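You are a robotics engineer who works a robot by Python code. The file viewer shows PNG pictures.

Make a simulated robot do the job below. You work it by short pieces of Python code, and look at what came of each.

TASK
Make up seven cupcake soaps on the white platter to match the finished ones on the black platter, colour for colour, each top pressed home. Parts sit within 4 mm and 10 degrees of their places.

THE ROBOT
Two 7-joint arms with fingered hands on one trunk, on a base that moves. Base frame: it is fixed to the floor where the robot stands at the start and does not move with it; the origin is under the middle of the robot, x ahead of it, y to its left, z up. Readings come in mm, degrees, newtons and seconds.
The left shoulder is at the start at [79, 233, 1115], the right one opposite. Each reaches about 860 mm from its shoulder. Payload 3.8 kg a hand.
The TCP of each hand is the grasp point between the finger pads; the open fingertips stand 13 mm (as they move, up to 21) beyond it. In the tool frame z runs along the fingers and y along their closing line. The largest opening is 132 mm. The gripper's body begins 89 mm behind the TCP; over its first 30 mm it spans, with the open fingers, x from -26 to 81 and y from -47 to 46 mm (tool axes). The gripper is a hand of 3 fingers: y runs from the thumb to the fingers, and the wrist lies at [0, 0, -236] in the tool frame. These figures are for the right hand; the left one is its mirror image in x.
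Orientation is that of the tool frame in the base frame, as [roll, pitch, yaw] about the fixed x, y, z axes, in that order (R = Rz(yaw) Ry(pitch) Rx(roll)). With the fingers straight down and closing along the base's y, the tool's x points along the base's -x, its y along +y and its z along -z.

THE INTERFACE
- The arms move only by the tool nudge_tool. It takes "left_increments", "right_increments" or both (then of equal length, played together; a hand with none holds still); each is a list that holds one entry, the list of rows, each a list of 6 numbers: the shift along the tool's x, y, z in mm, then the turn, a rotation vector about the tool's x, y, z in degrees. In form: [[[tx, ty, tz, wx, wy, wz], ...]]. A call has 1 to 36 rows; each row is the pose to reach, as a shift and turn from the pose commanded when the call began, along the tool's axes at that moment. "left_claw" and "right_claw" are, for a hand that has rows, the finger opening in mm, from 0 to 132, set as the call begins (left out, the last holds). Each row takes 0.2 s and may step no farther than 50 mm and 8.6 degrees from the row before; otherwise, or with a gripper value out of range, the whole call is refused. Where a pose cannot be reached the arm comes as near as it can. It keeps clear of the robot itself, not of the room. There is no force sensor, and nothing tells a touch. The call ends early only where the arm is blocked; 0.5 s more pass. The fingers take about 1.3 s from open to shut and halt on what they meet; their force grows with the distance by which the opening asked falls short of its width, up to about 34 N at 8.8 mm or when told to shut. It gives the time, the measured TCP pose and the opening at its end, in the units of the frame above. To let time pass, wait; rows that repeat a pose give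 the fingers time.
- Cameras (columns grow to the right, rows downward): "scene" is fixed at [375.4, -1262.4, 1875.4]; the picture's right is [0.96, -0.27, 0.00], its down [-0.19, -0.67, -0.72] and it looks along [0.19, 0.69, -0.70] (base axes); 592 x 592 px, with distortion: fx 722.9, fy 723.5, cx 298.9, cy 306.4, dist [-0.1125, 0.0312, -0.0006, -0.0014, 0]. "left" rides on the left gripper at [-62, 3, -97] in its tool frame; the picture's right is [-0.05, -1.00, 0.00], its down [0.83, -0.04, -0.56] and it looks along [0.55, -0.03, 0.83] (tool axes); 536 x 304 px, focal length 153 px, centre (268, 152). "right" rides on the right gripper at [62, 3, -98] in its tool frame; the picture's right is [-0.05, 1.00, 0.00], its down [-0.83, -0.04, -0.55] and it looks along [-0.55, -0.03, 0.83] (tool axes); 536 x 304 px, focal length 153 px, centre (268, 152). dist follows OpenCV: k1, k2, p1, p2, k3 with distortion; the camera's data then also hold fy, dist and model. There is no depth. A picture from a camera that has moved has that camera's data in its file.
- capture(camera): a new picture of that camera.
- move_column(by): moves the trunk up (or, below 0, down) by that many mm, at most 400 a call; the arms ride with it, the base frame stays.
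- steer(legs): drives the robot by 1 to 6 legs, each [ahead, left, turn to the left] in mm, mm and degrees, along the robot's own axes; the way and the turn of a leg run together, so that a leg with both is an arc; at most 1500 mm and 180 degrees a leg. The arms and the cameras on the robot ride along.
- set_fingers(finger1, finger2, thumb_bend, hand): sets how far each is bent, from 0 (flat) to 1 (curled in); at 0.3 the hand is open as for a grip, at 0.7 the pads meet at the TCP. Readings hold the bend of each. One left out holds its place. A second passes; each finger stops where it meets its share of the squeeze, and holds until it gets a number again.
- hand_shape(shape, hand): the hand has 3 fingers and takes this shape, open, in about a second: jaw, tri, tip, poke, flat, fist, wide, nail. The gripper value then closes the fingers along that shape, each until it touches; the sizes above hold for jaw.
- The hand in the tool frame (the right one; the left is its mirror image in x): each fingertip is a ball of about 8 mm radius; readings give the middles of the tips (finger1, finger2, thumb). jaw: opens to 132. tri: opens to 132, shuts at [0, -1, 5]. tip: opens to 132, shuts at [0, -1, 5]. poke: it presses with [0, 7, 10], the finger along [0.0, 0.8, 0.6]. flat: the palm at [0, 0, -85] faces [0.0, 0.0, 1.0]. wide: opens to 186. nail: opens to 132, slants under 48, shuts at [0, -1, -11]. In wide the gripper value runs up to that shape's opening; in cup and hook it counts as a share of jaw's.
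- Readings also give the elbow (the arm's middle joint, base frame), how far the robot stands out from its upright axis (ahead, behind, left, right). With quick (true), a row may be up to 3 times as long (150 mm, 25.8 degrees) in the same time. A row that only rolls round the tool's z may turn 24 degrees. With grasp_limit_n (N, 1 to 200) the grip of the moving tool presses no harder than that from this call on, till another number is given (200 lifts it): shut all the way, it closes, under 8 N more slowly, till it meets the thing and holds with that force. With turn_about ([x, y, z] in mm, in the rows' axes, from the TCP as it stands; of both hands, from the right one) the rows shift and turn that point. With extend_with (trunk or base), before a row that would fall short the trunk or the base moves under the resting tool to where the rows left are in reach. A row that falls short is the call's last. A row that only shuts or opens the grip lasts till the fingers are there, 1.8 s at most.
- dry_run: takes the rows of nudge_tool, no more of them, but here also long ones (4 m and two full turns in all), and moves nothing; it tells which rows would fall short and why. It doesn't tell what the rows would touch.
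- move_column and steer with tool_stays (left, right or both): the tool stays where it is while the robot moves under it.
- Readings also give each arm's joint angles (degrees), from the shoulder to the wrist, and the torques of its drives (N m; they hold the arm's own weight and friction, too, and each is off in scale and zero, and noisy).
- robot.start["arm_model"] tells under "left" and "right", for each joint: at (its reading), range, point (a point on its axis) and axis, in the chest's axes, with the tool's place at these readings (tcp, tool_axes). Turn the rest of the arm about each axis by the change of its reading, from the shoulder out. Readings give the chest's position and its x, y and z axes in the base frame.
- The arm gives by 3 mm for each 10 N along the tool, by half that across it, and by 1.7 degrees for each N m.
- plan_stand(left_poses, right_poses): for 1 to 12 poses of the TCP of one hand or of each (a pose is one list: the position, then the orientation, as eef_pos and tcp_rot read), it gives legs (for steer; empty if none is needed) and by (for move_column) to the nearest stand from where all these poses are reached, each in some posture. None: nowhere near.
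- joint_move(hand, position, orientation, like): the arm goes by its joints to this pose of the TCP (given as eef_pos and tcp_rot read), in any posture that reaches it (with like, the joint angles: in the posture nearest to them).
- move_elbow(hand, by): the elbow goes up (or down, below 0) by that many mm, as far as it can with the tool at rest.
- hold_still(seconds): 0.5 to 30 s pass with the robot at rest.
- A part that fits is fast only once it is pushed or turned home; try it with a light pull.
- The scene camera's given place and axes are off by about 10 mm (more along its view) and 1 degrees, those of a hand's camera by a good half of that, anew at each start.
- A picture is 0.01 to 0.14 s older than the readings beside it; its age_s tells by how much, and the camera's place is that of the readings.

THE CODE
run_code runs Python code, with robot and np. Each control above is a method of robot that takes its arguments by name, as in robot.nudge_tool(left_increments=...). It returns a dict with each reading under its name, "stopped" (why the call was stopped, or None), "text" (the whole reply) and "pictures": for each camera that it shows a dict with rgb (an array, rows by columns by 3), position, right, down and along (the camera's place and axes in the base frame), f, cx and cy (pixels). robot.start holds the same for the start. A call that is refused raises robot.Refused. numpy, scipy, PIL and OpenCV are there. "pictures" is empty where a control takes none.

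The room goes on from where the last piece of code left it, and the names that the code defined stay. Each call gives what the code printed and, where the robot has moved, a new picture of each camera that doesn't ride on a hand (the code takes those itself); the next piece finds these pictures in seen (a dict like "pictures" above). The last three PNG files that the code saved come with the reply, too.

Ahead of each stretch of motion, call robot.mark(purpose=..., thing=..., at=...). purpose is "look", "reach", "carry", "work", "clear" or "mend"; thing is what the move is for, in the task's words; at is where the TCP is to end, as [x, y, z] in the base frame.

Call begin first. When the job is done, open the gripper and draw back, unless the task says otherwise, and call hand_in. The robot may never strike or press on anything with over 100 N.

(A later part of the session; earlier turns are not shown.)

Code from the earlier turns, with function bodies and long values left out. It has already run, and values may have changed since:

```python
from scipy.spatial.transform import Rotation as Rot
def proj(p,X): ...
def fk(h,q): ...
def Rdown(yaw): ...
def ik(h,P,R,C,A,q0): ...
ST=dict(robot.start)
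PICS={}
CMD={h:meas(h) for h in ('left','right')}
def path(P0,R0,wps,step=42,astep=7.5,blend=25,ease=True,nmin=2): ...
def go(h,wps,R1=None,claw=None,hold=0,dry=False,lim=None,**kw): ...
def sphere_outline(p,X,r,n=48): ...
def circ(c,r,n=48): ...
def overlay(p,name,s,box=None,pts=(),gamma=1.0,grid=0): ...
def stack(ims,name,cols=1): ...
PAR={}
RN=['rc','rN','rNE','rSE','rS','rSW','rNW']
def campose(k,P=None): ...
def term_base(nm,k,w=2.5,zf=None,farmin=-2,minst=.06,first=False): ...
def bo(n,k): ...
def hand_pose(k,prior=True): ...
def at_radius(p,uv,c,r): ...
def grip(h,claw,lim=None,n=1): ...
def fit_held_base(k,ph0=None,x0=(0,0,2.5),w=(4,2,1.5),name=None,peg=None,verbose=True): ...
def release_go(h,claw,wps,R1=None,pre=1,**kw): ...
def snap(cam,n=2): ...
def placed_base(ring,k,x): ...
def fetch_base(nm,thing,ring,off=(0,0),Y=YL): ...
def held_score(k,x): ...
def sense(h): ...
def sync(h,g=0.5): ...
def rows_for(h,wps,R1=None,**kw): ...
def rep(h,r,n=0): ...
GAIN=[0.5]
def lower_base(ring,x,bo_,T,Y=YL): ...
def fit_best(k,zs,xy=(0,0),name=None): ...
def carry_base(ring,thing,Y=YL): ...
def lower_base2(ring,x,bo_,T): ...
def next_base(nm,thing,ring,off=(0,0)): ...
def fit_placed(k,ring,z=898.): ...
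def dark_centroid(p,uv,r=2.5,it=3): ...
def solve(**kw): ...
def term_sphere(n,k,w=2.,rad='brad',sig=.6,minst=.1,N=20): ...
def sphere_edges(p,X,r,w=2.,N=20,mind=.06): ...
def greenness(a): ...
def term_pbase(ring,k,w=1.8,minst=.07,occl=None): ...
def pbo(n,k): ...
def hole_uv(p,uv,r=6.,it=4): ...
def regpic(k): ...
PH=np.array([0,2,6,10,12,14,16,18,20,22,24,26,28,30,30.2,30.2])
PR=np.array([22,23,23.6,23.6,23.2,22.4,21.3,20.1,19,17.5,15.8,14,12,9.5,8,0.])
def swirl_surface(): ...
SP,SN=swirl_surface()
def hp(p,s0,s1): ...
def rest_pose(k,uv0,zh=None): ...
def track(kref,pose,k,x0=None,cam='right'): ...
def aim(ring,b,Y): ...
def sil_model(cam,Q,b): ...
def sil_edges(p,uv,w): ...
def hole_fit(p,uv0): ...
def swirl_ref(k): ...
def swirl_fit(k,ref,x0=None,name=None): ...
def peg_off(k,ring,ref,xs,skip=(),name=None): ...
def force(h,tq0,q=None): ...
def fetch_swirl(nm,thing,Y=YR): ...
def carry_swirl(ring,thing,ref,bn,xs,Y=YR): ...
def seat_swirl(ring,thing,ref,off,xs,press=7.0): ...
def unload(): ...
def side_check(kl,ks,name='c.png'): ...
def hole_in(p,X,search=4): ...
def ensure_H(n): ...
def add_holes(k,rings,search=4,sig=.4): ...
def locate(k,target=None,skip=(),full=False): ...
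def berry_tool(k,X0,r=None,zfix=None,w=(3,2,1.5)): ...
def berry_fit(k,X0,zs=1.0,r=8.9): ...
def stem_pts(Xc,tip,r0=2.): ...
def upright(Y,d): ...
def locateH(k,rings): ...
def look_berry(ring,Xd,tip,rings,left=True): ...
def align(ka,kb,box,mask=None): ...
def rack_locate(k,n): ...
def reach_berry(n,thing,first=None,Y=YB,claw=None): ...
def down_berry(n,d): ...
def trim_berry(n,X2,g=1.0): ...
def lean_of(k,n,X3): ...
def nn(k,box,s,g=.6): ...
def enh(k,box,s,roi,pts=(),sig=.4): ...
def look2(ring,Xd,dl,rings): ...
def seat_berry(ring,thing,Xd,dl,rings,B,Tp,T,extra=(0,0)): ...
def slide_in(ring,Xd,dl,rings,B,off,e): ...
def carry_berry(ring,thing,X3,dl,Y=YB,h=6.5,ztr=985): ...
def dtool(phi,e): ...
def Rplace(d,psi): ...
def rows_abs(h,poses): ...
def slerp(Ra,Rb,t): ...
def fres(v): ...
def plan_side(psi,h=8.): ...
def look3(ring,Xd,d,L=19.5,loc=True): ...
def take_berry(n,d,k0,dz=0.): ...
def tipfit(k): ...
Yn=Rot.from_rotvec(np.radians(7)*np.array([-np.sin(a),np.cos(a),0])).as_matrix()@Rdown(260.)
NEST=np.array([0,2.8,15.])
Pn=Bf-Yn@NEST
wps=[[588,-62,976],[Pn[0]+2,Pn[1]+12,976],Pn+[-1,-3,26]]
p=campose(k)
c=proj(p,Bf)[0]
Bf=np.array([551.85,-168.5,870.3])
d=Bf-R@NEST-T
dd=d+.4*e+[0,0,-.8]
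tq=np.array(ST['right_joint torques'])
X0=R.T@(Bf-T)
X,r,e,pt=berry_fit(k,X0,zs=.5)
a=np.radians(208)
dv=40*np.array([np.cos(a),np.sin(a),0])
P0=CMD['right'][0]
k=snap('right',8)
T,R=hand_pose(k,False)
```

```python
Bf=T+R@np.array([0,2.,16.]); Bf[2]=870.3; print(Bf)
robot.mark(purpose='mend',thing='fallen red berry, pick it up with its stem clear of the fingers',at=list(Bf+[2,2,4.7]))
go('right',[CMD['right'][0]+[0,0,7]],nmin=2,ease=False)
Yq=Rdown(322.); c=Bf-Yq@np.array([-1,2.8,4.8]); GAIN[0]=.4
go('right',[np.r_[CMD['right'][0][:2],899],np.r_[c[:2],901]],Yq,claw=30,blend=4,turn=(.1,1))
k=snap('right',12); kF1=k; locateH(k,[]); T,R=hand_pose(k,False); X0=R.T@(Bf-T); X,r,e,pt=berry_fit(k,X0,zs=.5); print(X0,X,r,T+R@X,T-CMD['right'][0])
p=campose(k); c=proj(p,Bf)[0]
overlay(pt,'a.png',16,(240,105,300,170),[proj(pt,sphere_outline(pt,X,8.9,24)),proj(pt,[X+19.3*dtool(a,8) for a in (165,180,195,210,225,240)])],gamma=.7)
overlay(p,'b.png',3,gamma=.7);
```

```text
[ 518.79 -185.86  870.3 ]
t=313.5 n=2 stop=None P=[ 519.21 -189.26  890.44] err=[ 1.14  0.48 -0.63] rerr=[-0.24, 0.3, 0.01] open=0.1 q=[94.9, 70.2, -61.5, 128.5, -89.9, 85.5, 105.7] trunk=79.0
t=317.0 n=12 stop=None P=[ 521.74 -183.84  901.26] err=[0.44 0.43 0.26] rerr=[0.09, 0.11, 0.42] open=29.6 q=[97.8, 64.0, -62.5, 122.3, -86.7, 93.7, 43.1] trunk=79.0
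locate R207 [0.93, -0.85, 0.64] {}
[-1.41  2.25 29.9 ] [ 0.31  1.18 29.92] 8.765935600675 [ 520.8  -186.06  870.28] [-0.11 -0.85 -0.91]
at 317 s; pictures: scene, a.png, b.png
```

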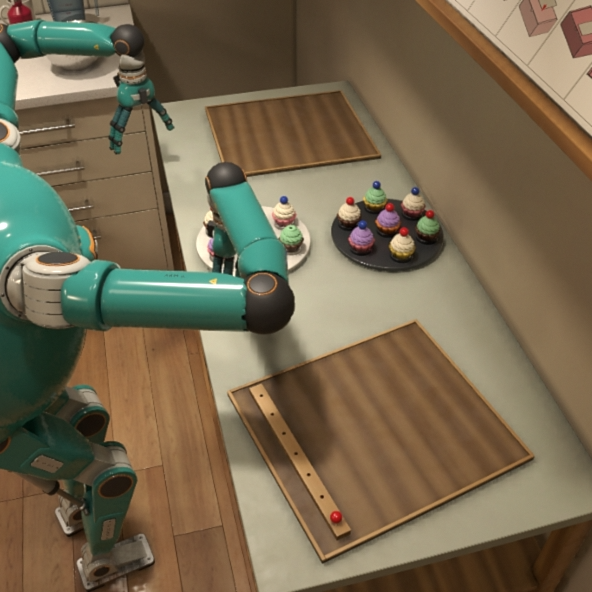

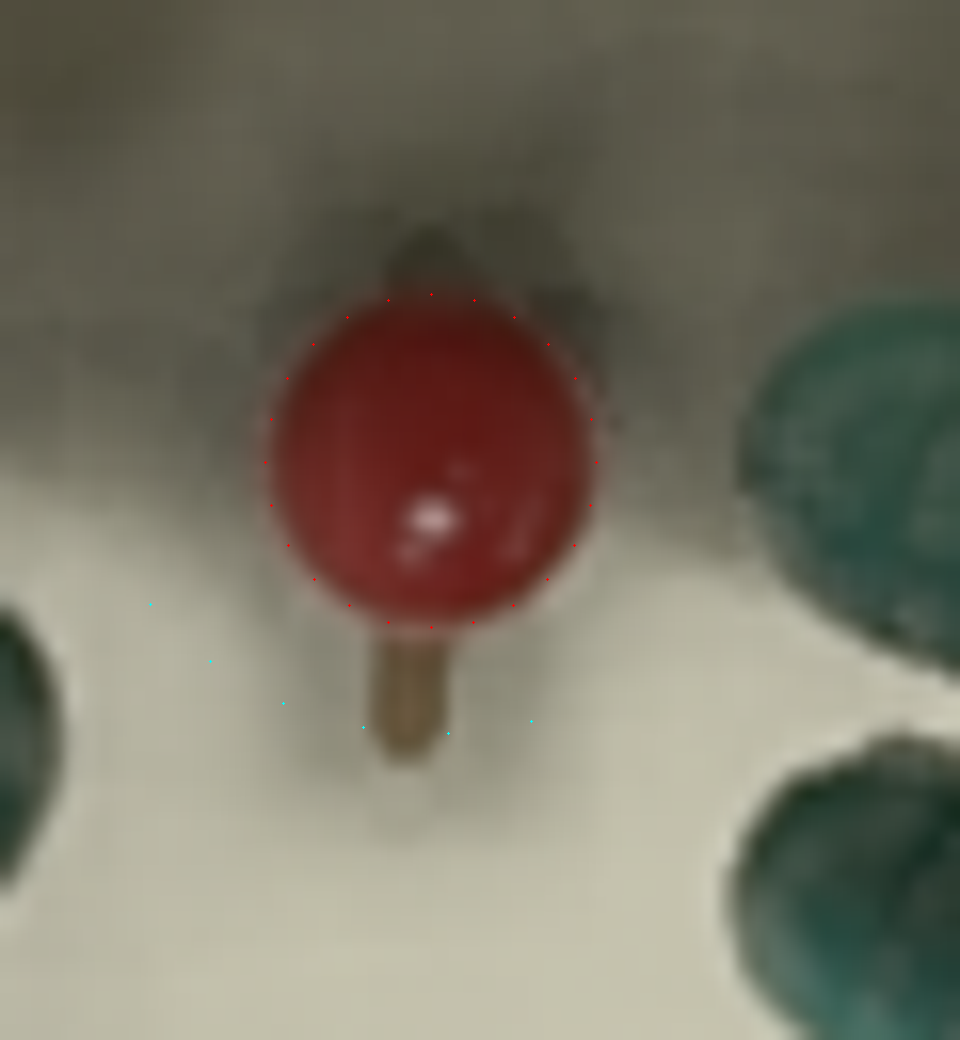

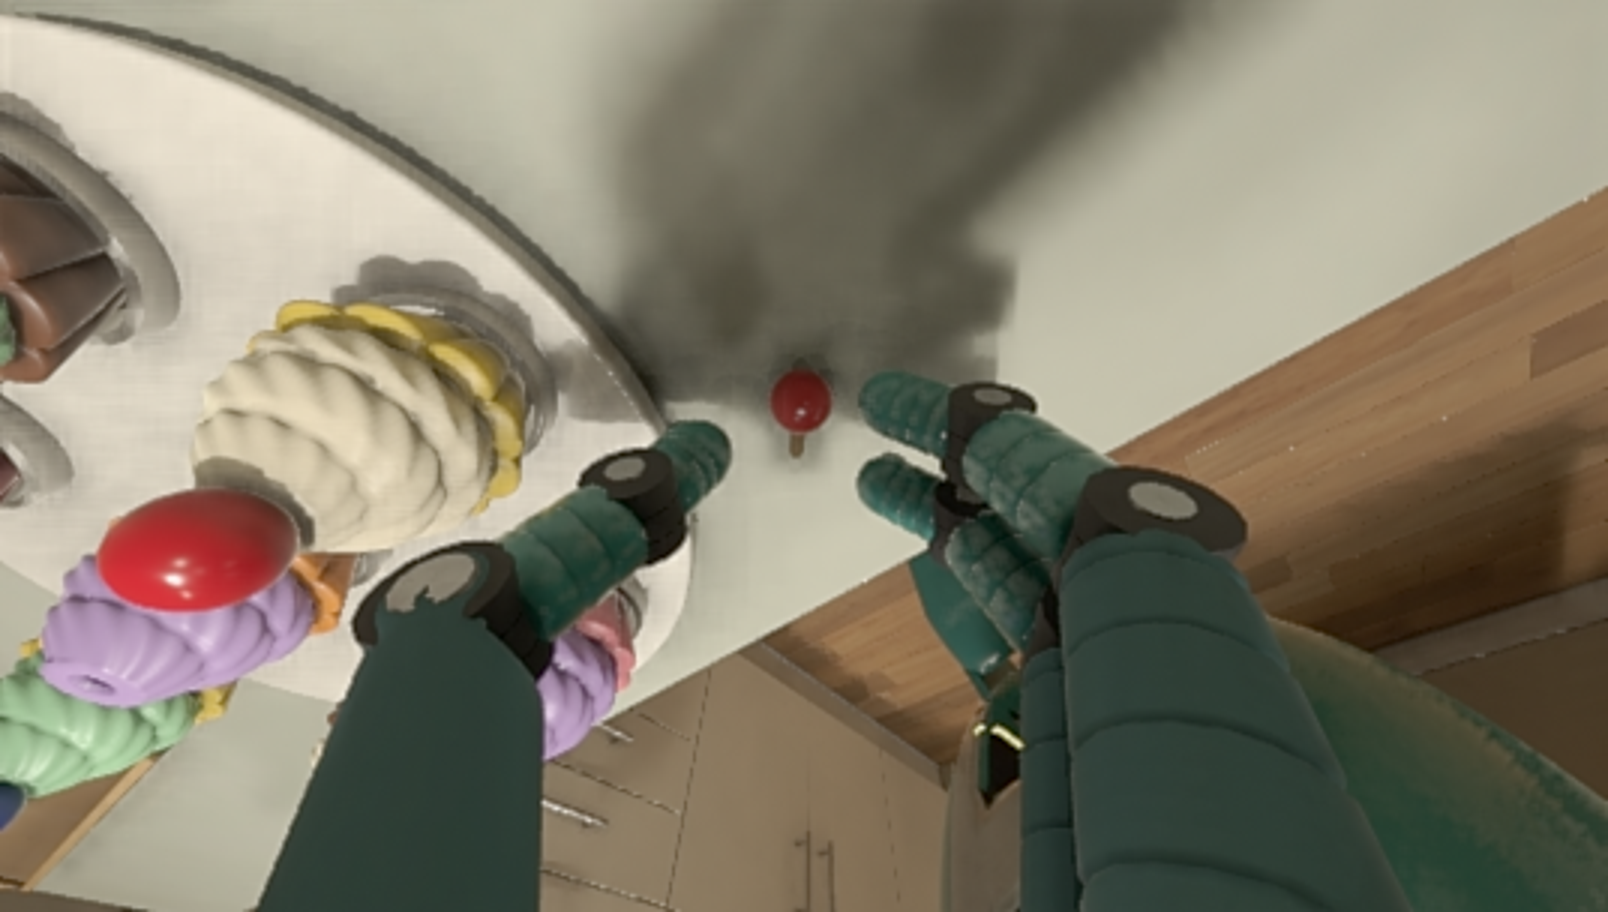

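```python
Bf=T+R@X; Bf[2]=870.3; Yq=Rdown(332.5); GT=np.array([-.6,2.8,5.0]); d=Bf-Yq@GT-T; e=T-CMD['right'][0]; print(d,e)
GAIN[0]=0; P0=CMD['right'][0]; dd=d+.3*e
go('right',[P0+[dd[0],dd[1],dd[2]*.5],P0+dd],Yq,nmin=4,blend=5,turn=(0,.75))
k=snap('right',8); T,R=hand_pose(k,False); zr=T[2]-Bf[2]; locateH(k,[]); T2,R=hand_pose(k,False); X,r,e,pt=berry_fit(k,[0,3,(zr+T2[2]-Bf[2])/2],zs=.3); print('z',zr,T2[2]-Bf[2],'fit',X,r,R.T@(Bf-T2),T-CMD['right'][0])
overlay(pt,'a.png',12,(230,110,310,185),[proj(pt,sphere_outline(pt,X,8.9,24)),proj(pt,[X+19.3*dtool(a,6) for a in (180,195,210)])],gamma=.6);
```

```text
[  1.27   1.09 -24.9 ] [-0.11 -0.85 -0.91]
t=318.1 n=4 stop=None P=[ 522.66 -183.05  875.2 ] err=[-0.05  0.21 -0.74] rerr=[-0.08, 0.18, -0.17] open=29.6 q=[95.2, 62.7, -64.1, 121.8, -90.3, 92.0, 32.9] trunk=79.0
locate R208 [-0.34, -0.21, 0.38] {}
z 4.896188694620491 4.42373021304229 fit [-0.34  3.74  4.66] 8.818938953598 [-0.28  3.79  4.44] [-0.05  0.21 -0.74]
at 318 s; pictures: scene, a.png
```

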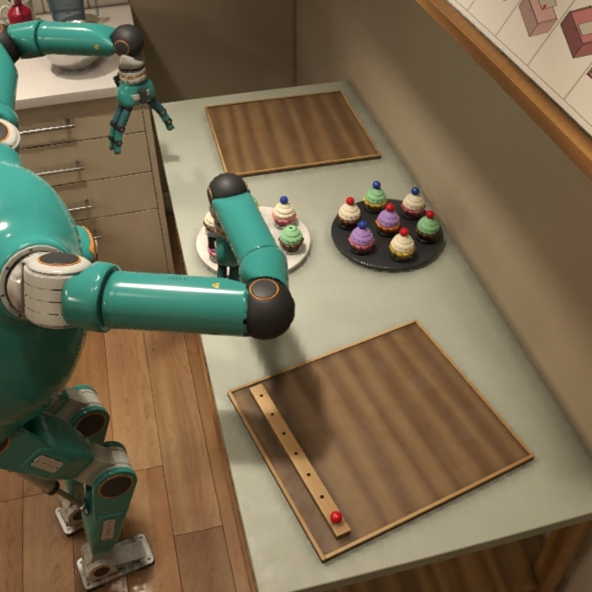

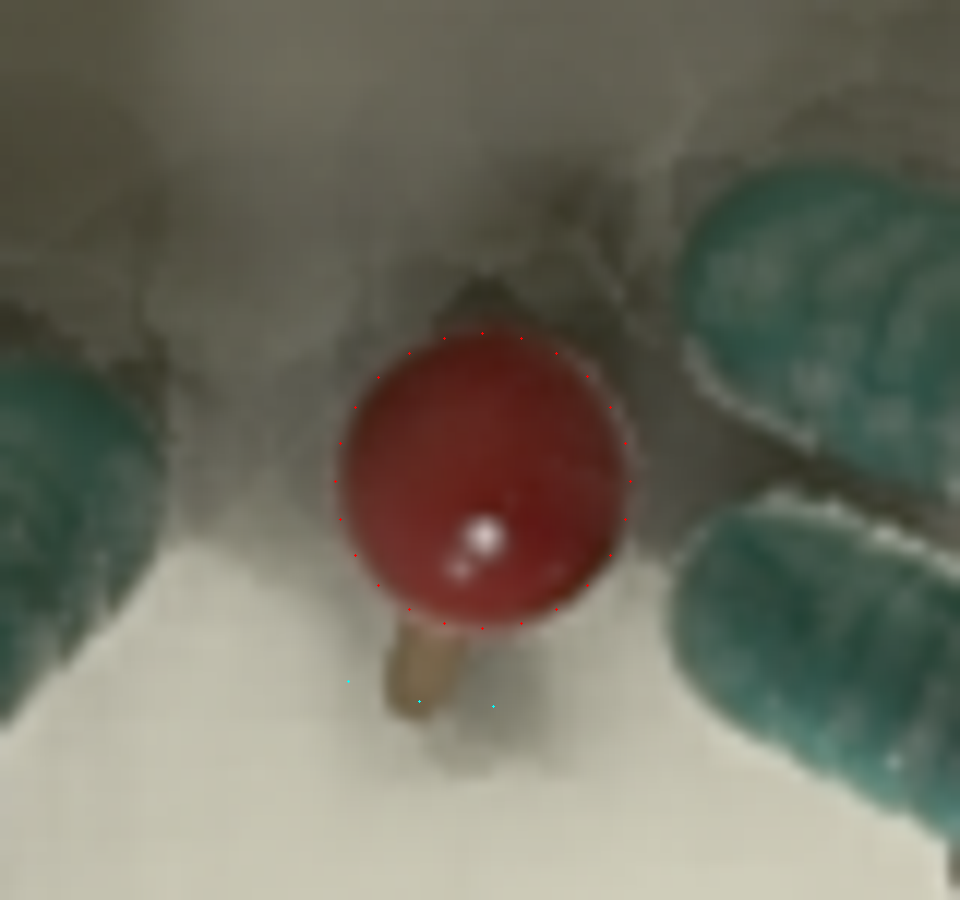

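```python
grip('right',0,6)
k=snap('right',12); kF3=k; X3,r,e,pt=berry_fit(k,X,zs=.3); print('fit',X3,r,tipfit(k))
overlay(pt,'a.png',16,(240,115,300,180),[proj(pt,sphere_outline(pt,X3,8.9,24)),proj(pt,[X3+19.3*dtool(a,6) for a in (185,195,205,215)])],gamma=.6);
```

```text
t=319.4 n=0 stop=None P=[ 522.76 -182.96  875.68] err=[ 0.05  0.3  -0.25] rerr=[0.02, -0.03, -0.07] open=12.2 q=[95.3, 62.7, -64.0, 121.8, -90.2, 92.1, 32.9] trunk=79.0
[[12.1, 15.8, 4.7], [-12.2, 14.6, 4.6], [0.9, -13.5, 3.3]] [0.66, 0.66, 0.67]
fit [0.35 3.39 4.66] 8.813034408997577 [ 15.73  17.13 -13.62]
at 319 s; pictures: scene, a.png
```

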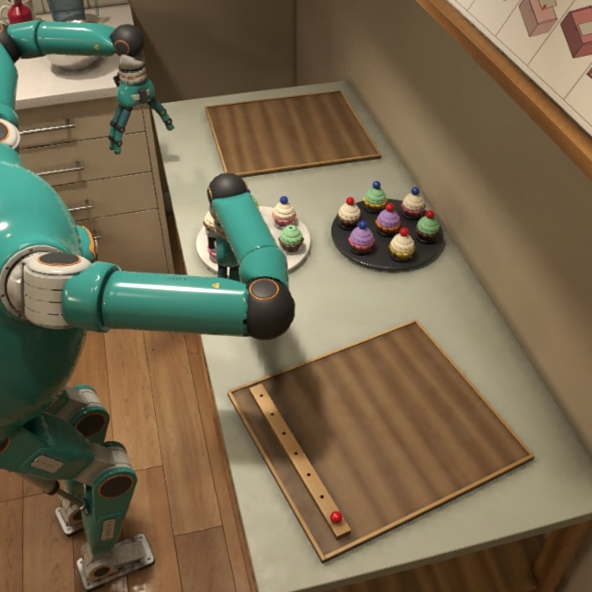

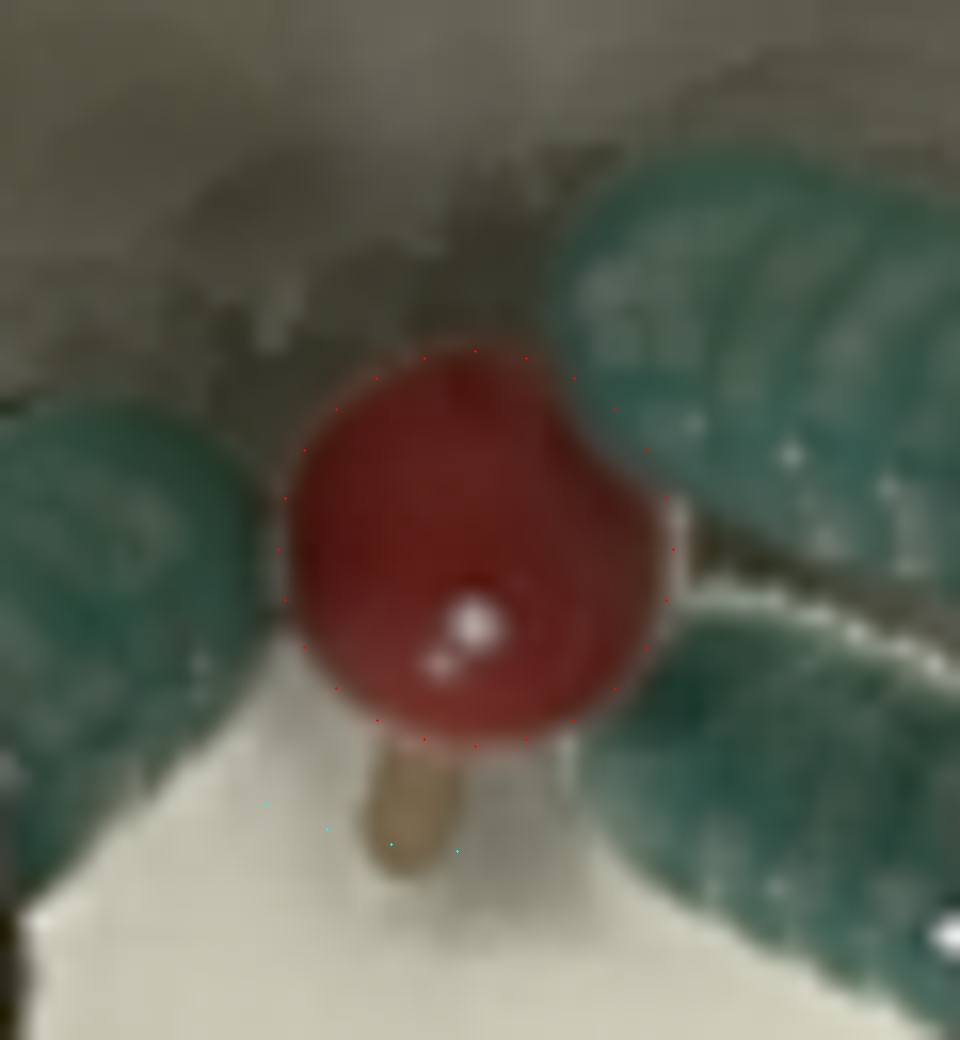

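```python
print(PH,PR,SP[:,2].min(),SP[:,2].max())
rr=np.hypot(SP[:,0],SP[:,1]); zz=SP[:,2]-SP[:,2].max(); prof=np.array([[rr[np.abs(zz-z)<.6].max(),z] for z in np.arange(0,-28,-1.) if (np.abs(zz-z)<.6).any()]); print(prof.T)
prof=np.vstack([[[r,0] for r in np.arange(4,prof[0,0],.5)],prof])
def depth(phi,x,e=6):
    d=dtool(phi,e); out=[]
    for tipx,sg,tz in ((-12,1,4.9),(0,-1,3.7)):
        ty=sg*np.sqrt(16.4**2-(tipx-x)**2); worst=0
        for s in np.linspace(0,1,8):
            c=np.array([tipx-x,ty+sg*15*s,tz-4.8-16*s]); dl_=c@d; ro=np.sqrt(c@c-dl_**2); R_=8+.7*s
            ok=np.abs(prof[:,0]-ro)<R_
            if ok.any(): worst=max(worst,dl_+np.max(prof[ok,1]+np.sqrt(R_**2-(prof[ok,0]-ro)**2)))
        out.append(round(worst,1))
    return out
print('last time',depth(217,-3.1))
for x in (.5,-.5,-1.5,-2.5): print(x,[(p_,depth(p_,x)) for p_ in (193,198,203,208)])
```

```text
[ 0.   2.   6.  10.  12.  14.  16.  18.  20.  22.  24.  26.  28.  30.  30.2 30.2] [22.  23.  23.6 23.6 23.2 22.4 21.3 20.1 19.  17.5 15.8 14.  12.   9.5  8.   0. ] 0.8944271909999159 30.2
[[  9.98  11.23  11.86  13.    14.13  15.2   15.73  16.77  17.78  18.26  19.18  19.56  19.95  20.76  21.17  21.95  22.34  22.95  23.22  23.38  23.54  23.6
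   23.6   23.6   23.6   23.53  23.41  23.17]
 [  0.    -1.    -2.    -3.    -4.    -5.    -6.    -7.    -8.    -9.   -10.   -11.   -12.   -13.   -14.   -15.   -16.   -17.   -18.   -19.   -20.   -21.
  -22.   -23.   -24.   -25.   -26.   -27.  ]]
last time [np.float64(4.0), np.float64(13.4)]
0.5 [(193, [np.float64(17.1), np.float64(9.5)]), (198, [np.float64(15.5), np.float64(11.2)]), (203, [np.float64(13.8), np.float64(12.9)]), (208, [np.float64(12.0), np.float64(14.7)])]
-0.5 [(193, [np.float64(15.5), np.float64(8.4)]), (198, [np.float64(13.8), np.float64(10.0)]), (203, [np.float64(12.0), np.float64(11.7)]), (208, [np.float64(10.3), np.float64(13.5)])]
-1.5 [(193, [np.float64(13.9), np.float64(7.3)]), (198, [np.float64(12.1), np.float64(8.9)]), (203, [np.float64(10.4), np.float64(10.5)]), (208, [np.float64(8.7), np.float64(12.2)])]
-2.5 [(193, [np.float64(12.3), np.float64(6.2)]), (198, [np.float64(10.6), np.float64(7.7)]), (203, [np.float64(8.9), np.float64(9.3)]), (208, [np.float64(7.3), np.float64(11.0)])]
at 319 s; pictures: none, as the robot has not moved
```

```python
R=CMD['right'][1]; Yq=Rdown(343.)
newT=R@X3-Yq@np.array([-1.,3.0,4.66]); newT[2]=0; print(newT)
release_go('right',22,[CMD['right'][0]+newT],Yq,pre=1,nmin=2)
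k=snap('right',8); T,R=hand_pose(k,False); X,r,e,pt=berry_fit(k,[0,3,T[2]-Bf[2]-.2],zs=.3); print('fit',X,r)
overlay(pt,'b.png',12,(230,110,310,185),[proj(pt,sphere_outline(pt,X,8.9,24)),proj(pt,[X+19.3*dtool(a,6) for a in (185,195,205,215)])],gamma=.6)
if -2<X[0]<-.2 and X[2]<5.6:
    grip('right',0,6)
    k=snap('right',12); kF3=k; X3,r,e,pt=berry_fit(k,X,zs=.3); print('fit',X3,r,tipfit(k))
    overlay(pt,'a.png',16,(240,115,300,180),[proj(pt,sphere_outline(pt,X3,8.9,24)),proj(pt,[X3+19.3*dtool(a,6) for a in (185,195,205,215)])],gamma=.6);
```

```text
[ 0.56 -0.6   0.  ]
t=321.0 n=3 stop=None P=[ 523.39 -183.65  875.14] err=[ 0.13  0.21 -0.8 ] rerr=[-0.16, -0.23, 0.11] open=21.9 q=[95.2, 62.9, -63.9, 122.1, -90.7, 92.2, 22.3] trunk=79.0
fit [-1.65  2.44  4.64] 8.793889536313664
t=322.1 n=0 stop=None P=[ 523.59 -183.65  875.17] err=[ 0.33  0.21 -0.76] rerr=[-0.01, -0.02, -0.12] open=10.2 q=[95.2, 62.9, -64.0, 122.1, -90.7, 92.2, 22.4] trunk=79.0
[[12.0, 7.4, 5.6], [-12.1, 16.2, 5.1], [0.3, -16.0, 4.2]] [0.7, 0.65, 0.66]
fit [-3.32  0.74  4.65] 8.736174224166165 [  7.61  16.93 -16.01]
at 322 s; pictures: scene, b.png, a.png
```

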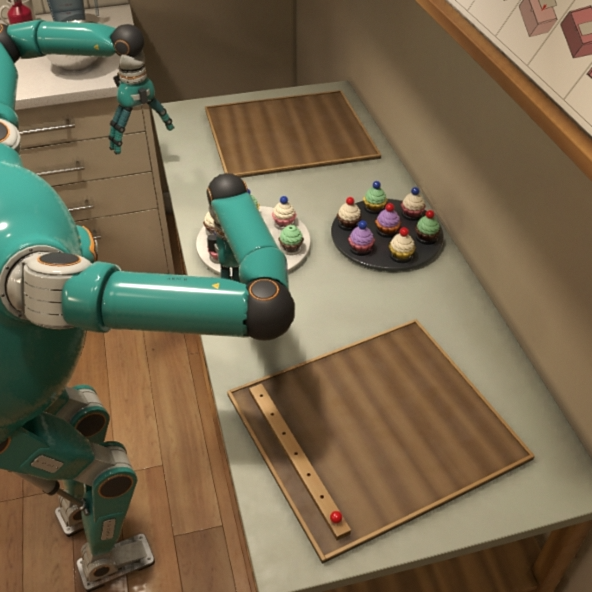

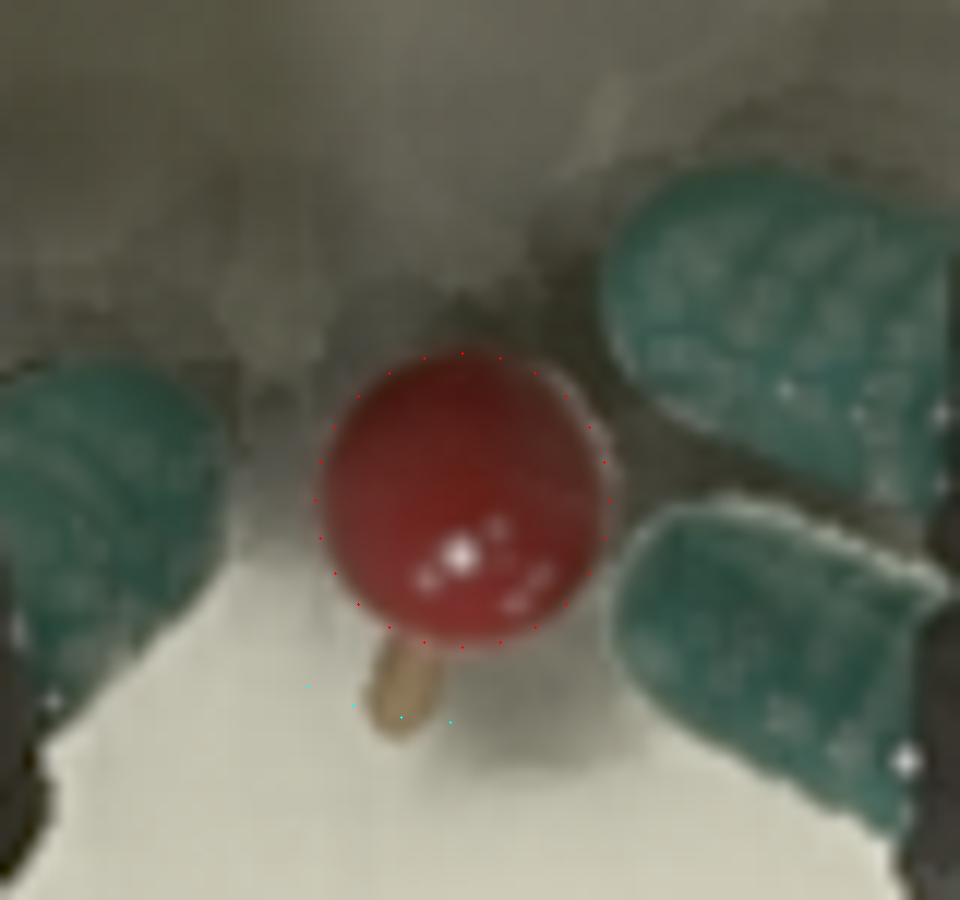

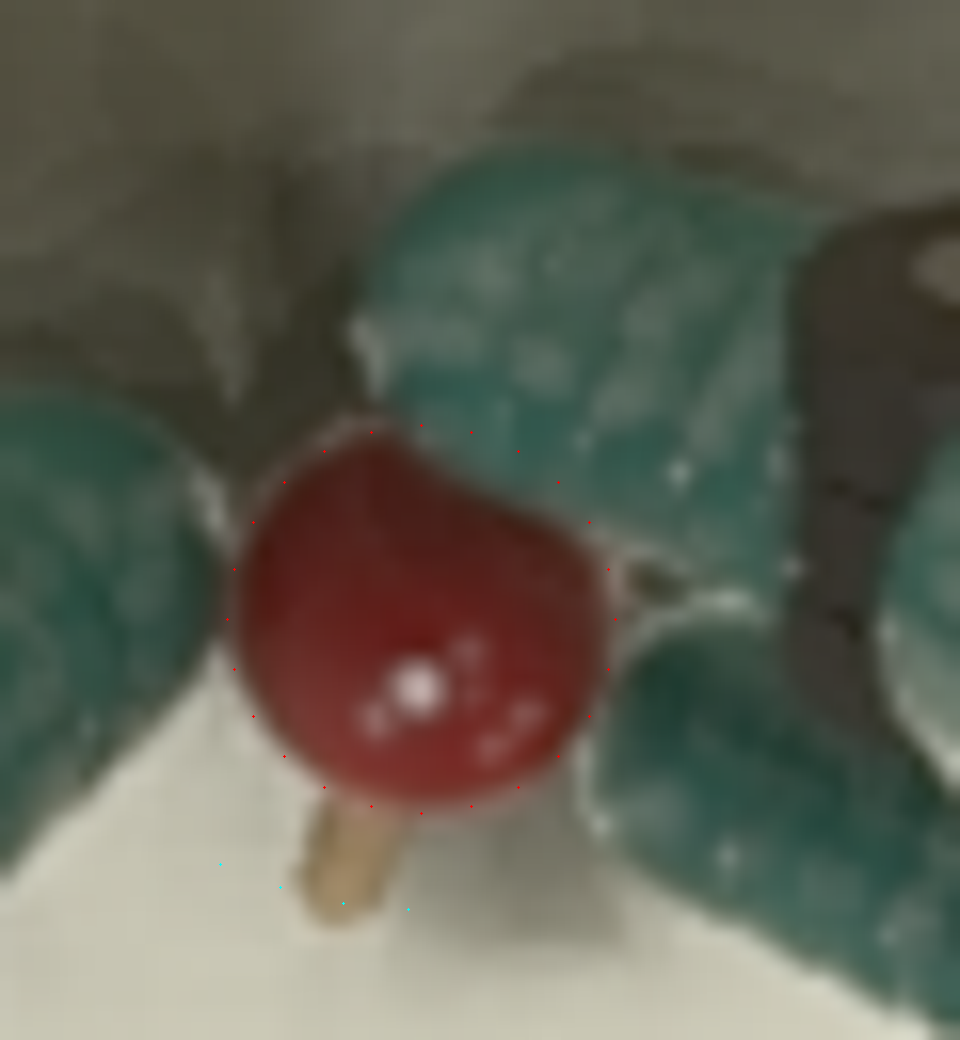

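```python
go('right',[CMD['right'][0]+[0,0,.5]],nmin=1,hold=2,claw=0,lim=7)
print(ST['right_fingertips'])
k=snap('right',12); kF3=k; T,R=hand_pose(k,False); X3,r,e,pt=berry_fit(k,[-3,2,T[2]-Bf[2]-.2],zs=.3); print('T',T,'fit',X3,r,tipfit(k),tipfit('R180'),tipfit('R181'))
overlay(pt,'a.png',16,(240,115,300,180),[proj(pt,sphere_outline(pt,X3,8.9,24)),proj(pt,[X3+19.3*dtool(a,6) for a in (185,195,205,215)])],gamma=.6);
```

```text
t=322.9 n=3 stop=None P=[ 523.49 -183.6   875.13] err=[ 0.22  0.26 -1.31] rerr=[-0.01, -0.01, -0.12] open=8.7 q=[95.2, 62.9, -64.0, 122.1, -90.7, 92.2, 22.4] trunk=79.0
[[12.2, 5.5, 4.2], [-12.1, 16.2, 5.1], [0.1, -13.1, 3.1]]
T [ 523.49 -183.6   875.13] fit [-3.99  2.34  4.63] 8.652402166239952 [  5.89  18.05 -13.2 ] [  7.39  17.26 -14.44] [  7.62  17.7  -13.91]
at 323 s; pictures: scene, a.png
```

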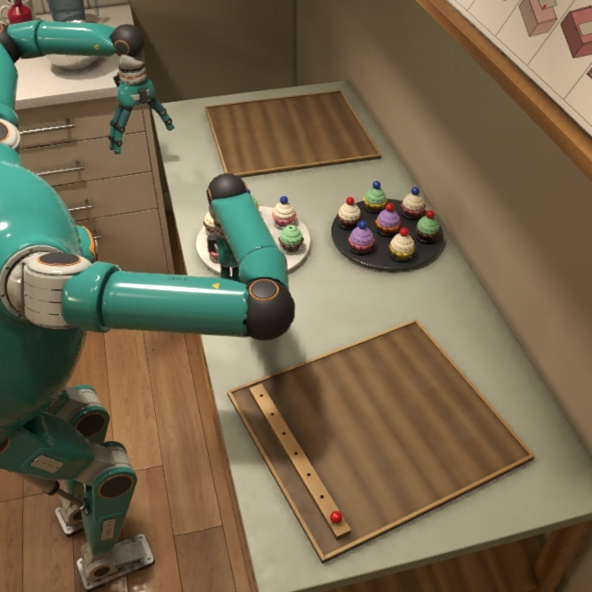

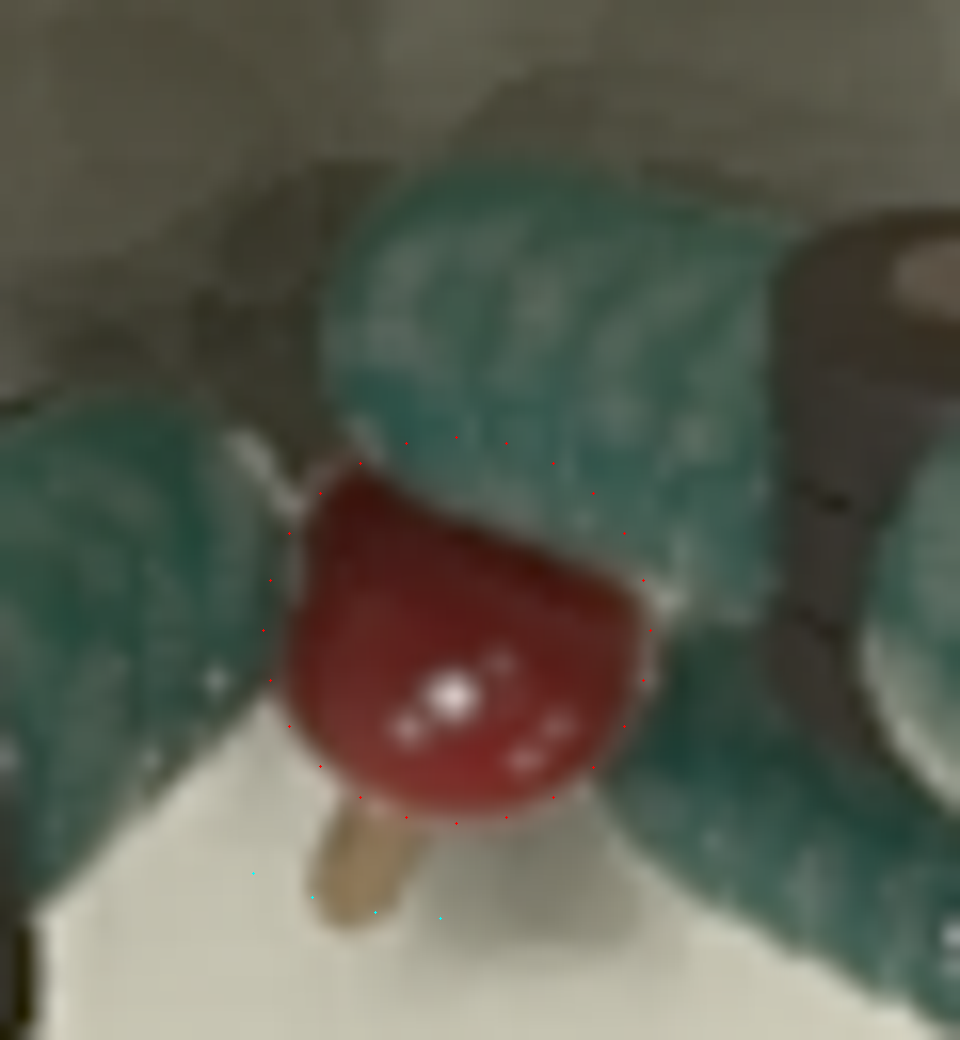

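```python
dS=dtool(198,6); H=PAR['pt_H_rSE']; print(depth(198,-3.9))
def tilt_roll(P0,R0,wps,R1,N,t1,t2,blend=30):
    z0=R0[:,2]; z1=R1[:,2]; ax=np.cross(z0,z1); ang=np.arctan2(np.linalg.norm(ax),z0@z1); ax/=np.linalg.norm(ax)
    th=Rot.from_matrix((Rot.from_rotvec(ax*ang).as_matrix()@R0).T@R1).as_rotvec()[2]
    dense,s=path(P0,R0,wps,blend=blend); w=np.ones(N); w[[0,1,-2,-1]]=[.45,.8,.65,.3]; f=np.cumsum(w)/w.sum()
    g1=np.clip((f-t1[0])/(t1[1]-t1[0]),0,1); g2=np.clip((f-t2[0])/(t2[1]-t2[0]),0,1)
    poses=[(np.array([np.interp(fi*s[-1],s,dense[:,j]) for j in range(3)]),Rot.from_rotvec(ax*ang*a).as_matrix()@R0@Rot.from_rotvec([0,0,th*b_]).as_matrix()) for fi,a,b_ in zip(f,g1,g2)]
    steps=[np.degrees(Rot.from_matrix(a[1].T@b_[1]).magnitude()) for a,b_ in zip([(P0,R0)]+poses,poses)]
    return poses,max(steps),np.degrees([ang,th])
def dense_body():
    pts=[]
    for x,sg in((12,1),(-12,1),(0,-1)):
        for (y0,z0),(y1,z1),r in (((14,5),(30,-12),9),((30,-12),(48,-50),12),((48,-50),(36,-95),13)):
            for t in np.linspace(0,1,5): pts.append([x,sg*(y0+(y1-y0)*t),z0+(z1-z0)*t,r])
    for z in np.arange(-100,-250,-20): pts.append([0,0,z,48])
    pts+= [[62,3,-98,24],[45,0,-120,24]]
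    return np.array(pts,float)
DB=dense_body(); CUPS={n:PAR['pt_H_'+n][:2] for n in RN}; CUPS.update({n:PAR[n][:2] for n in PAR if n.startswith('pt_k')})
cup_prof=np.array([[18,873],[24,899],[24,910],[19,919],[10,929],[9,939],[6,946],[0,948]],float); cup_prof=np.vstack([np.linspace(a,b,6) for a,b in zip(cup_prof,cup_prof[1:])])
def clearance(P,Rr,skip=()):
    W=P+DB[:,:3]@Rr.T; best=(W[:,2]-DB[:,3]).min()-861.3,'table'
    for n,cxy in CUPS.items():
        if n in skip: continue
        ro=np.linalg.norm(W[:,:2]-cxy,axis=1); dd=(np.hypot(np.maximum(ro[:,None]-cup_prof[:,0],0),W[:,2:3]-cup_prof[:,1]).min(1)-DB[:,3]).min()
        if dd<best[0]: best=dd,n
    return round(best[0]),best[1]
P0,R0=CMD['right']; P1=P0+[0,0,25]; Cc=np.array(ST['chest position']); Ac=np.array(ST['chest axes']).T
for psi in (85,95,105):
    Rp,c=plan_side(psi,8.)
    wps=[np.r_[P0[:2]+[6,-14],952],[630,-205,968],[c[0],c[1]-40,972],[c[0],c[1]-5,970],c]
    poses,ms,angs=tilt_roll(P1,R0,wps,Rp,28,(.06,.85),(.03,.85),blend=22); q=np.array(ST['right_joint angles']); qs=[];er=0
    for P,Rr in poses: q,err=ik('right',P,Rr,Cc,Ac,q); qs.append(q); er=max(er,err)
    print(psi,round(ms,1),angs,'q',np.min(qs,0).round(0),np.max(qs,0).round(0),round(er,1),[clearance(P,Rr,('rSE',))[0] for P,Rr in poses],clearance(c-[0,0,17],Rp,('rSE',)))
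    print(robot.dry_run(right_increments=[rows_abs('right',[(P1,R0)]+poses)])['text'])
```

```text
[np.float64(8.7), np.float64(6.2)]
85 6.9 [  84.15 -119.77] q [  47.   51.  -62.  100.  -87.   41. -167.] [ 99.  88. -14. 126. -58.  95.  23.] 0.0 [29, 32, 40, 49, 56, 58, 58, 56, 55, 54, 55, 56, 59, 62, 63, 60, 56, 52, 48, 43, 38, 35, 31, 27, 22, 16, 12, 10] (4, 'rS')
every row is in reach
right fingertips at the last pose, as now bent (base frame): [[665.0, -84.0, 973.0], [682.0, -86.0, 953.0], [651.0, -84.0, 956.0]]
95 7.3 [  84.19 -129.8 ] q [  51.   38.  -62.   89.  -87.   59. -169.] [ 99.  83.  -3. 124. -54.  95.  23.] 0.0 [29, 32, 40, 49, 56, 59, 58, 57, 56, 55, 56, 58, 60, 63, 64, 62, 58, 53, 50, 48, 44, 40, 36, 34, 31, 27, 23, 22] (14, 'rS')
every row is in reach
right fingertips at the last pose, as now bent (base frame): [[664.0, -84.0, 973.0], [682.0, -84.0, 953.0], [651.0, -87.0, 956.0]]
105 7.7 [  84.22 -139.83] q [  59.   16.  -62.   78.  -90.   73. -169.] [ 99.  79.  25. 123. -51. 104.  23.] 7.5 [29, 32, 40, 49, 57, 59, 59, 58, 56, 56, 57, 59, 62, 65, 65, 63, 59, 55, 52, 50, 49, 45, 42, 39, 38, 35, 32, 31] (23, 'rS')
every row is in reach
right fingertips at the last pose, as now bent (base frame): [[664.0, -85.0, 973.0], [682.0, -81.0, 953.0], [652.0, -90.0, 956.0]]
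at 323 s; pictures: scene
```

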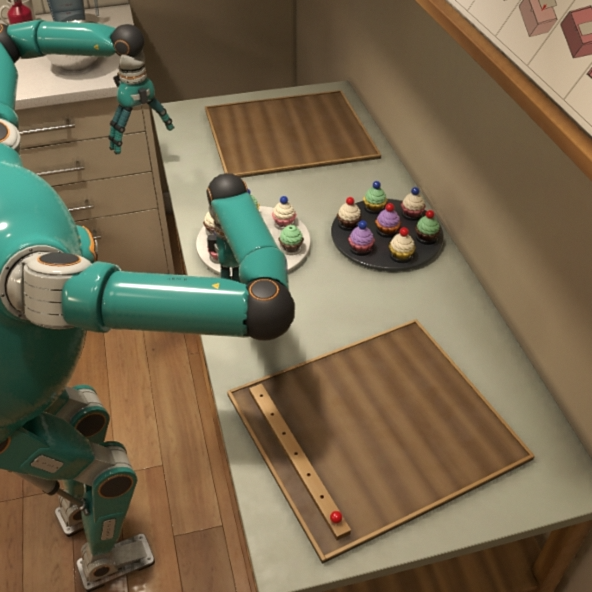

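```python
def tilt_roll(P0,R0,wps,R1,N,t1,t2,blend=30,sgn=0):
    z0=R0[:,2]; z1=R1[:,2]; ax=np.cross(z0,z1); ang=np.arctan2(np.linalg.norm(ax),z0@z1); ax/=np.linalg.norm(ax)
    th=Rot.from_matrix((Rot.from_rotvec(ax*ang).as_matrix()@R0).T@R1).as_rotvec()[2]
    if sgn*th<0: th+=sgn*2*np.pi
    dense,s=path(P0,R0,wps,blend=blend); w=np.ones(N); w[[0,1,-2,-1]]=[.6,.9,.75,.4]; f=np.cumsum(w)/w.sum()
    g1=np.clip((f-t1[0])/(t1[1]-t1[0]),0,1); g2=np.clip((f-t2[0])/(t2[1]-t2[0]),0,1)
    poses=[(np.array([np.interp(fi*s[-1],s,dense[:,j]) for j in range(3)]),Rot.from_rotvec(ax*ang*a).as_matrix()@R0@Rot.from_rotvec([0,0,th*b_]).as_matrix()) for fi,a,b_ in zip(f,g1,g2)]
    steps=[np.degrees(Rot.from_matrix(a[1].T@b_[1]).magnitude()) for a,b_ in zip([(P0,R0)]+poses,poses)]
    return poses,max(steps),np.degrees([ang,th])
for psi,sgn in ((95,-1),(100,1),(108,1),(115,1)):
    Rp,c=plan_side(psi,8.)
    wps=[np.r_[P0[:2]+[6,-14],952],[630,-205,968],[c[0],c[1]-40,972],[c[0],c[1]-5,970],c]
    poses,ms,angs=tilt_roll(P1,R0,wps,Rp,33,(.05,.9),(0,.92),blend=22,sgn=sgn); q=np.array(ST['right_joint angles']); qs=[];er=0;el=[]
    for P,Rr in poses: q,err=ik('right',P,Rr,Cc,Ac,q); qs.append(q); er=max(er,err); el.append(Ac@fk('right',q)[2][3]+Cc)
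    print(psi,round(ms,1),angs,'q',np.min(qs,0).round(0),np.max(qs,0).round(0),'end',q.round(0),'elbow',el[-1].round(0),round(er,1),[clearance(P,Rr,('rSE',))[0] for P,Rr in poses],clearance(c-[0,0,17],Rp,('rSE',)))
    print(robot.dry_run(right_increments=[rows_abs('right',[(P1,R0)]+poses)])['text'])
```

```text
95 5.4 [  84.19 -129.8 ] q [  53.   38.  -62.   89.  -86.   59. -169.] [ 99.  83.  -5. 124. -54.  95.  20.] end [  53.   38.   -5.   89.  -68.   66. -169.] elbow [ 440. -467.  887.] 0.0 [30, 34, 40, 47, 54, 58, 59, 58, 57, 56, 55, 55, 55, 57, 59, 62, 63, 63, 61, 58, 55, 52, 50, 48, 45, 42, 39, 36, 33, 30, 27, 24, 22] (14, 'rS')
every row is in reach
right fingertips at the last pose, as now bent (base frame): [[664.0, -84.0, 973.0], [682.0, -84.0, 953.0], [651.0, -87.0, 956.0]]
100 8.3 [ 84.21 225.18] q [ 75.  64. -62.  84. -86.  50.  27.] [ 99.  86. -52. 124.  -9.  95. 155.] end [ 77.  65. -59.  84. -10.  50. 155.] elbow [ 493. -526. 1039.] 0.0 [27, 28, 33, 38, 45, 50, 54, 56, 57, 57, 56, 53, 52, 53, 56, 61, 64, 63, 61, 58, 56, 57, 55, 53, 50, 46, 42, 39, 36, 34, 31, 28, 27] (19, 'rS')
every row is in reach
right fingertips at the last pose, as now bent (base frame): [[664.0, -85.0, 973.0], [682.0, -82.0, 953.0], [651.0, -89.0, 956.0]]
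108 8.1 [ 84.23 217.16] q [ 80.  61. -62.  73. -86.  63.  27.] [ 99.  82. -53. 123. -10.  95. 155.] end [ 81.  61. -62.  73. -10.  63. 154.] elbow [ 508. -498. 1040.] 0.0 [27, 29, 33, 38, 44, 49, 53, 56, 56, 56, 57, 54, 53, 54, 56, 60, 64, 64, 62, 59, 57, 57, 56, 53, 52, 50, 46, 43, 40, 39, 37, 35, 34] (25, 'rS')
right hand would fall short: row 26, 27, 28, 29, 30 (row 26: joint 7 at its end (1 is at the shoulder); short by 1.0 mm and 25.0 degrees; another posture of the arm reaches the last pose; with extend_with the robot looks for a place from which the rows are in reach)
right fingertips at the last pose, as now bent (base frame): [[664.0, -85.0, 973.0], [682.0, -80.0, 953.0], [652.0, -91.0, 956.0]]
115 7.9 [ 84.25 210.13] q [ 84.  56. -65.  63. -86.  74.  27.] [ 99.  80. -53. 122. -11.  95. 154.] end [ 85.  56. -65.  63. -11.  74. 153.] elbow [ 520. -468. 1041.] 0.0 [27, 29, 33, 38, 44, 48, 52, 55, 55, 56, 57, 55, 54, 54, 56, 60, 63, 66, 63, 60, 58, 58, 56, 54, 53, 52, 50, 46, 44, 42, 41, 39, 39] (30, 'rS')
right hand would fall short: row 27, 28, 29, 30, 31, 32, 33, 34 (row 27: joint 6 at its end (1 is at the shoulder); short by 9.0 mm and 296.0 degrees; another posture of the arm reaches the last pose; with extend_with the robot looks for a place from which the rows are in reach)
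right fingertips at the last pose, as now bent (base frame): [[664.0, -85.0, 973.0], [681.0, -79.0, 953.0], [653.0, -92.0, 956.0]]
at 323 s; pictures: scene
```

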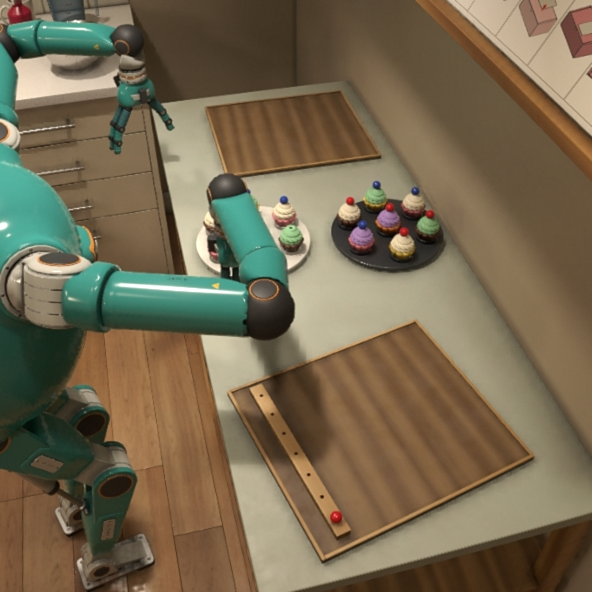

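```python
Rp,c=plan_side(104,8.)
robot.mark(purpose='carry',thing='fallen red berry to the brown and green cupcake',at=list(c-[0,0,17])); GAIN[0]=0
go('right',[CMD['right'][0]+[0,0,22]],nmin=3,ease=False); print(ST['right_fingertips'])
k=snap('right',12); kF4=k; X4,r,e,pt=berry_fit(k,X3,zs=.3); print('fit',X4,r,tipfit(k))
stack([overlay(dict(pt,rgb=PICS[q]['rgb']),None,14,(240,115,300,180),[proj(pt,sphere_outline(pt,X3,8.9,24)),proj(pt,[X3+19.3*dtool(a,6) for a in (185,195,205,215)])],gamma=.6) for q in (kF3,kF4)],'c.png',2)
```

```text
t=324.0 n=3 stop=None P=[ 523.41 -183.7   898.83] err=[0.14 0.15 0.39] rerr=[0.0, -0.06, 0.01] open=8.1 q=[97.3, 63.4, -62.2, 122.0, -87.6, 94.2, 22.5] trunk=79.0
[[12.2, 5.5, 4.2], [-11.9, 15.3, 4.9], [0.1, -13.1, 3.1]]
fit [-3.95  2.35  4.64] 8.736429965440506 [  5.93  17.69 -12.9 ]
at 324 s; pictures: scene, c.png
```

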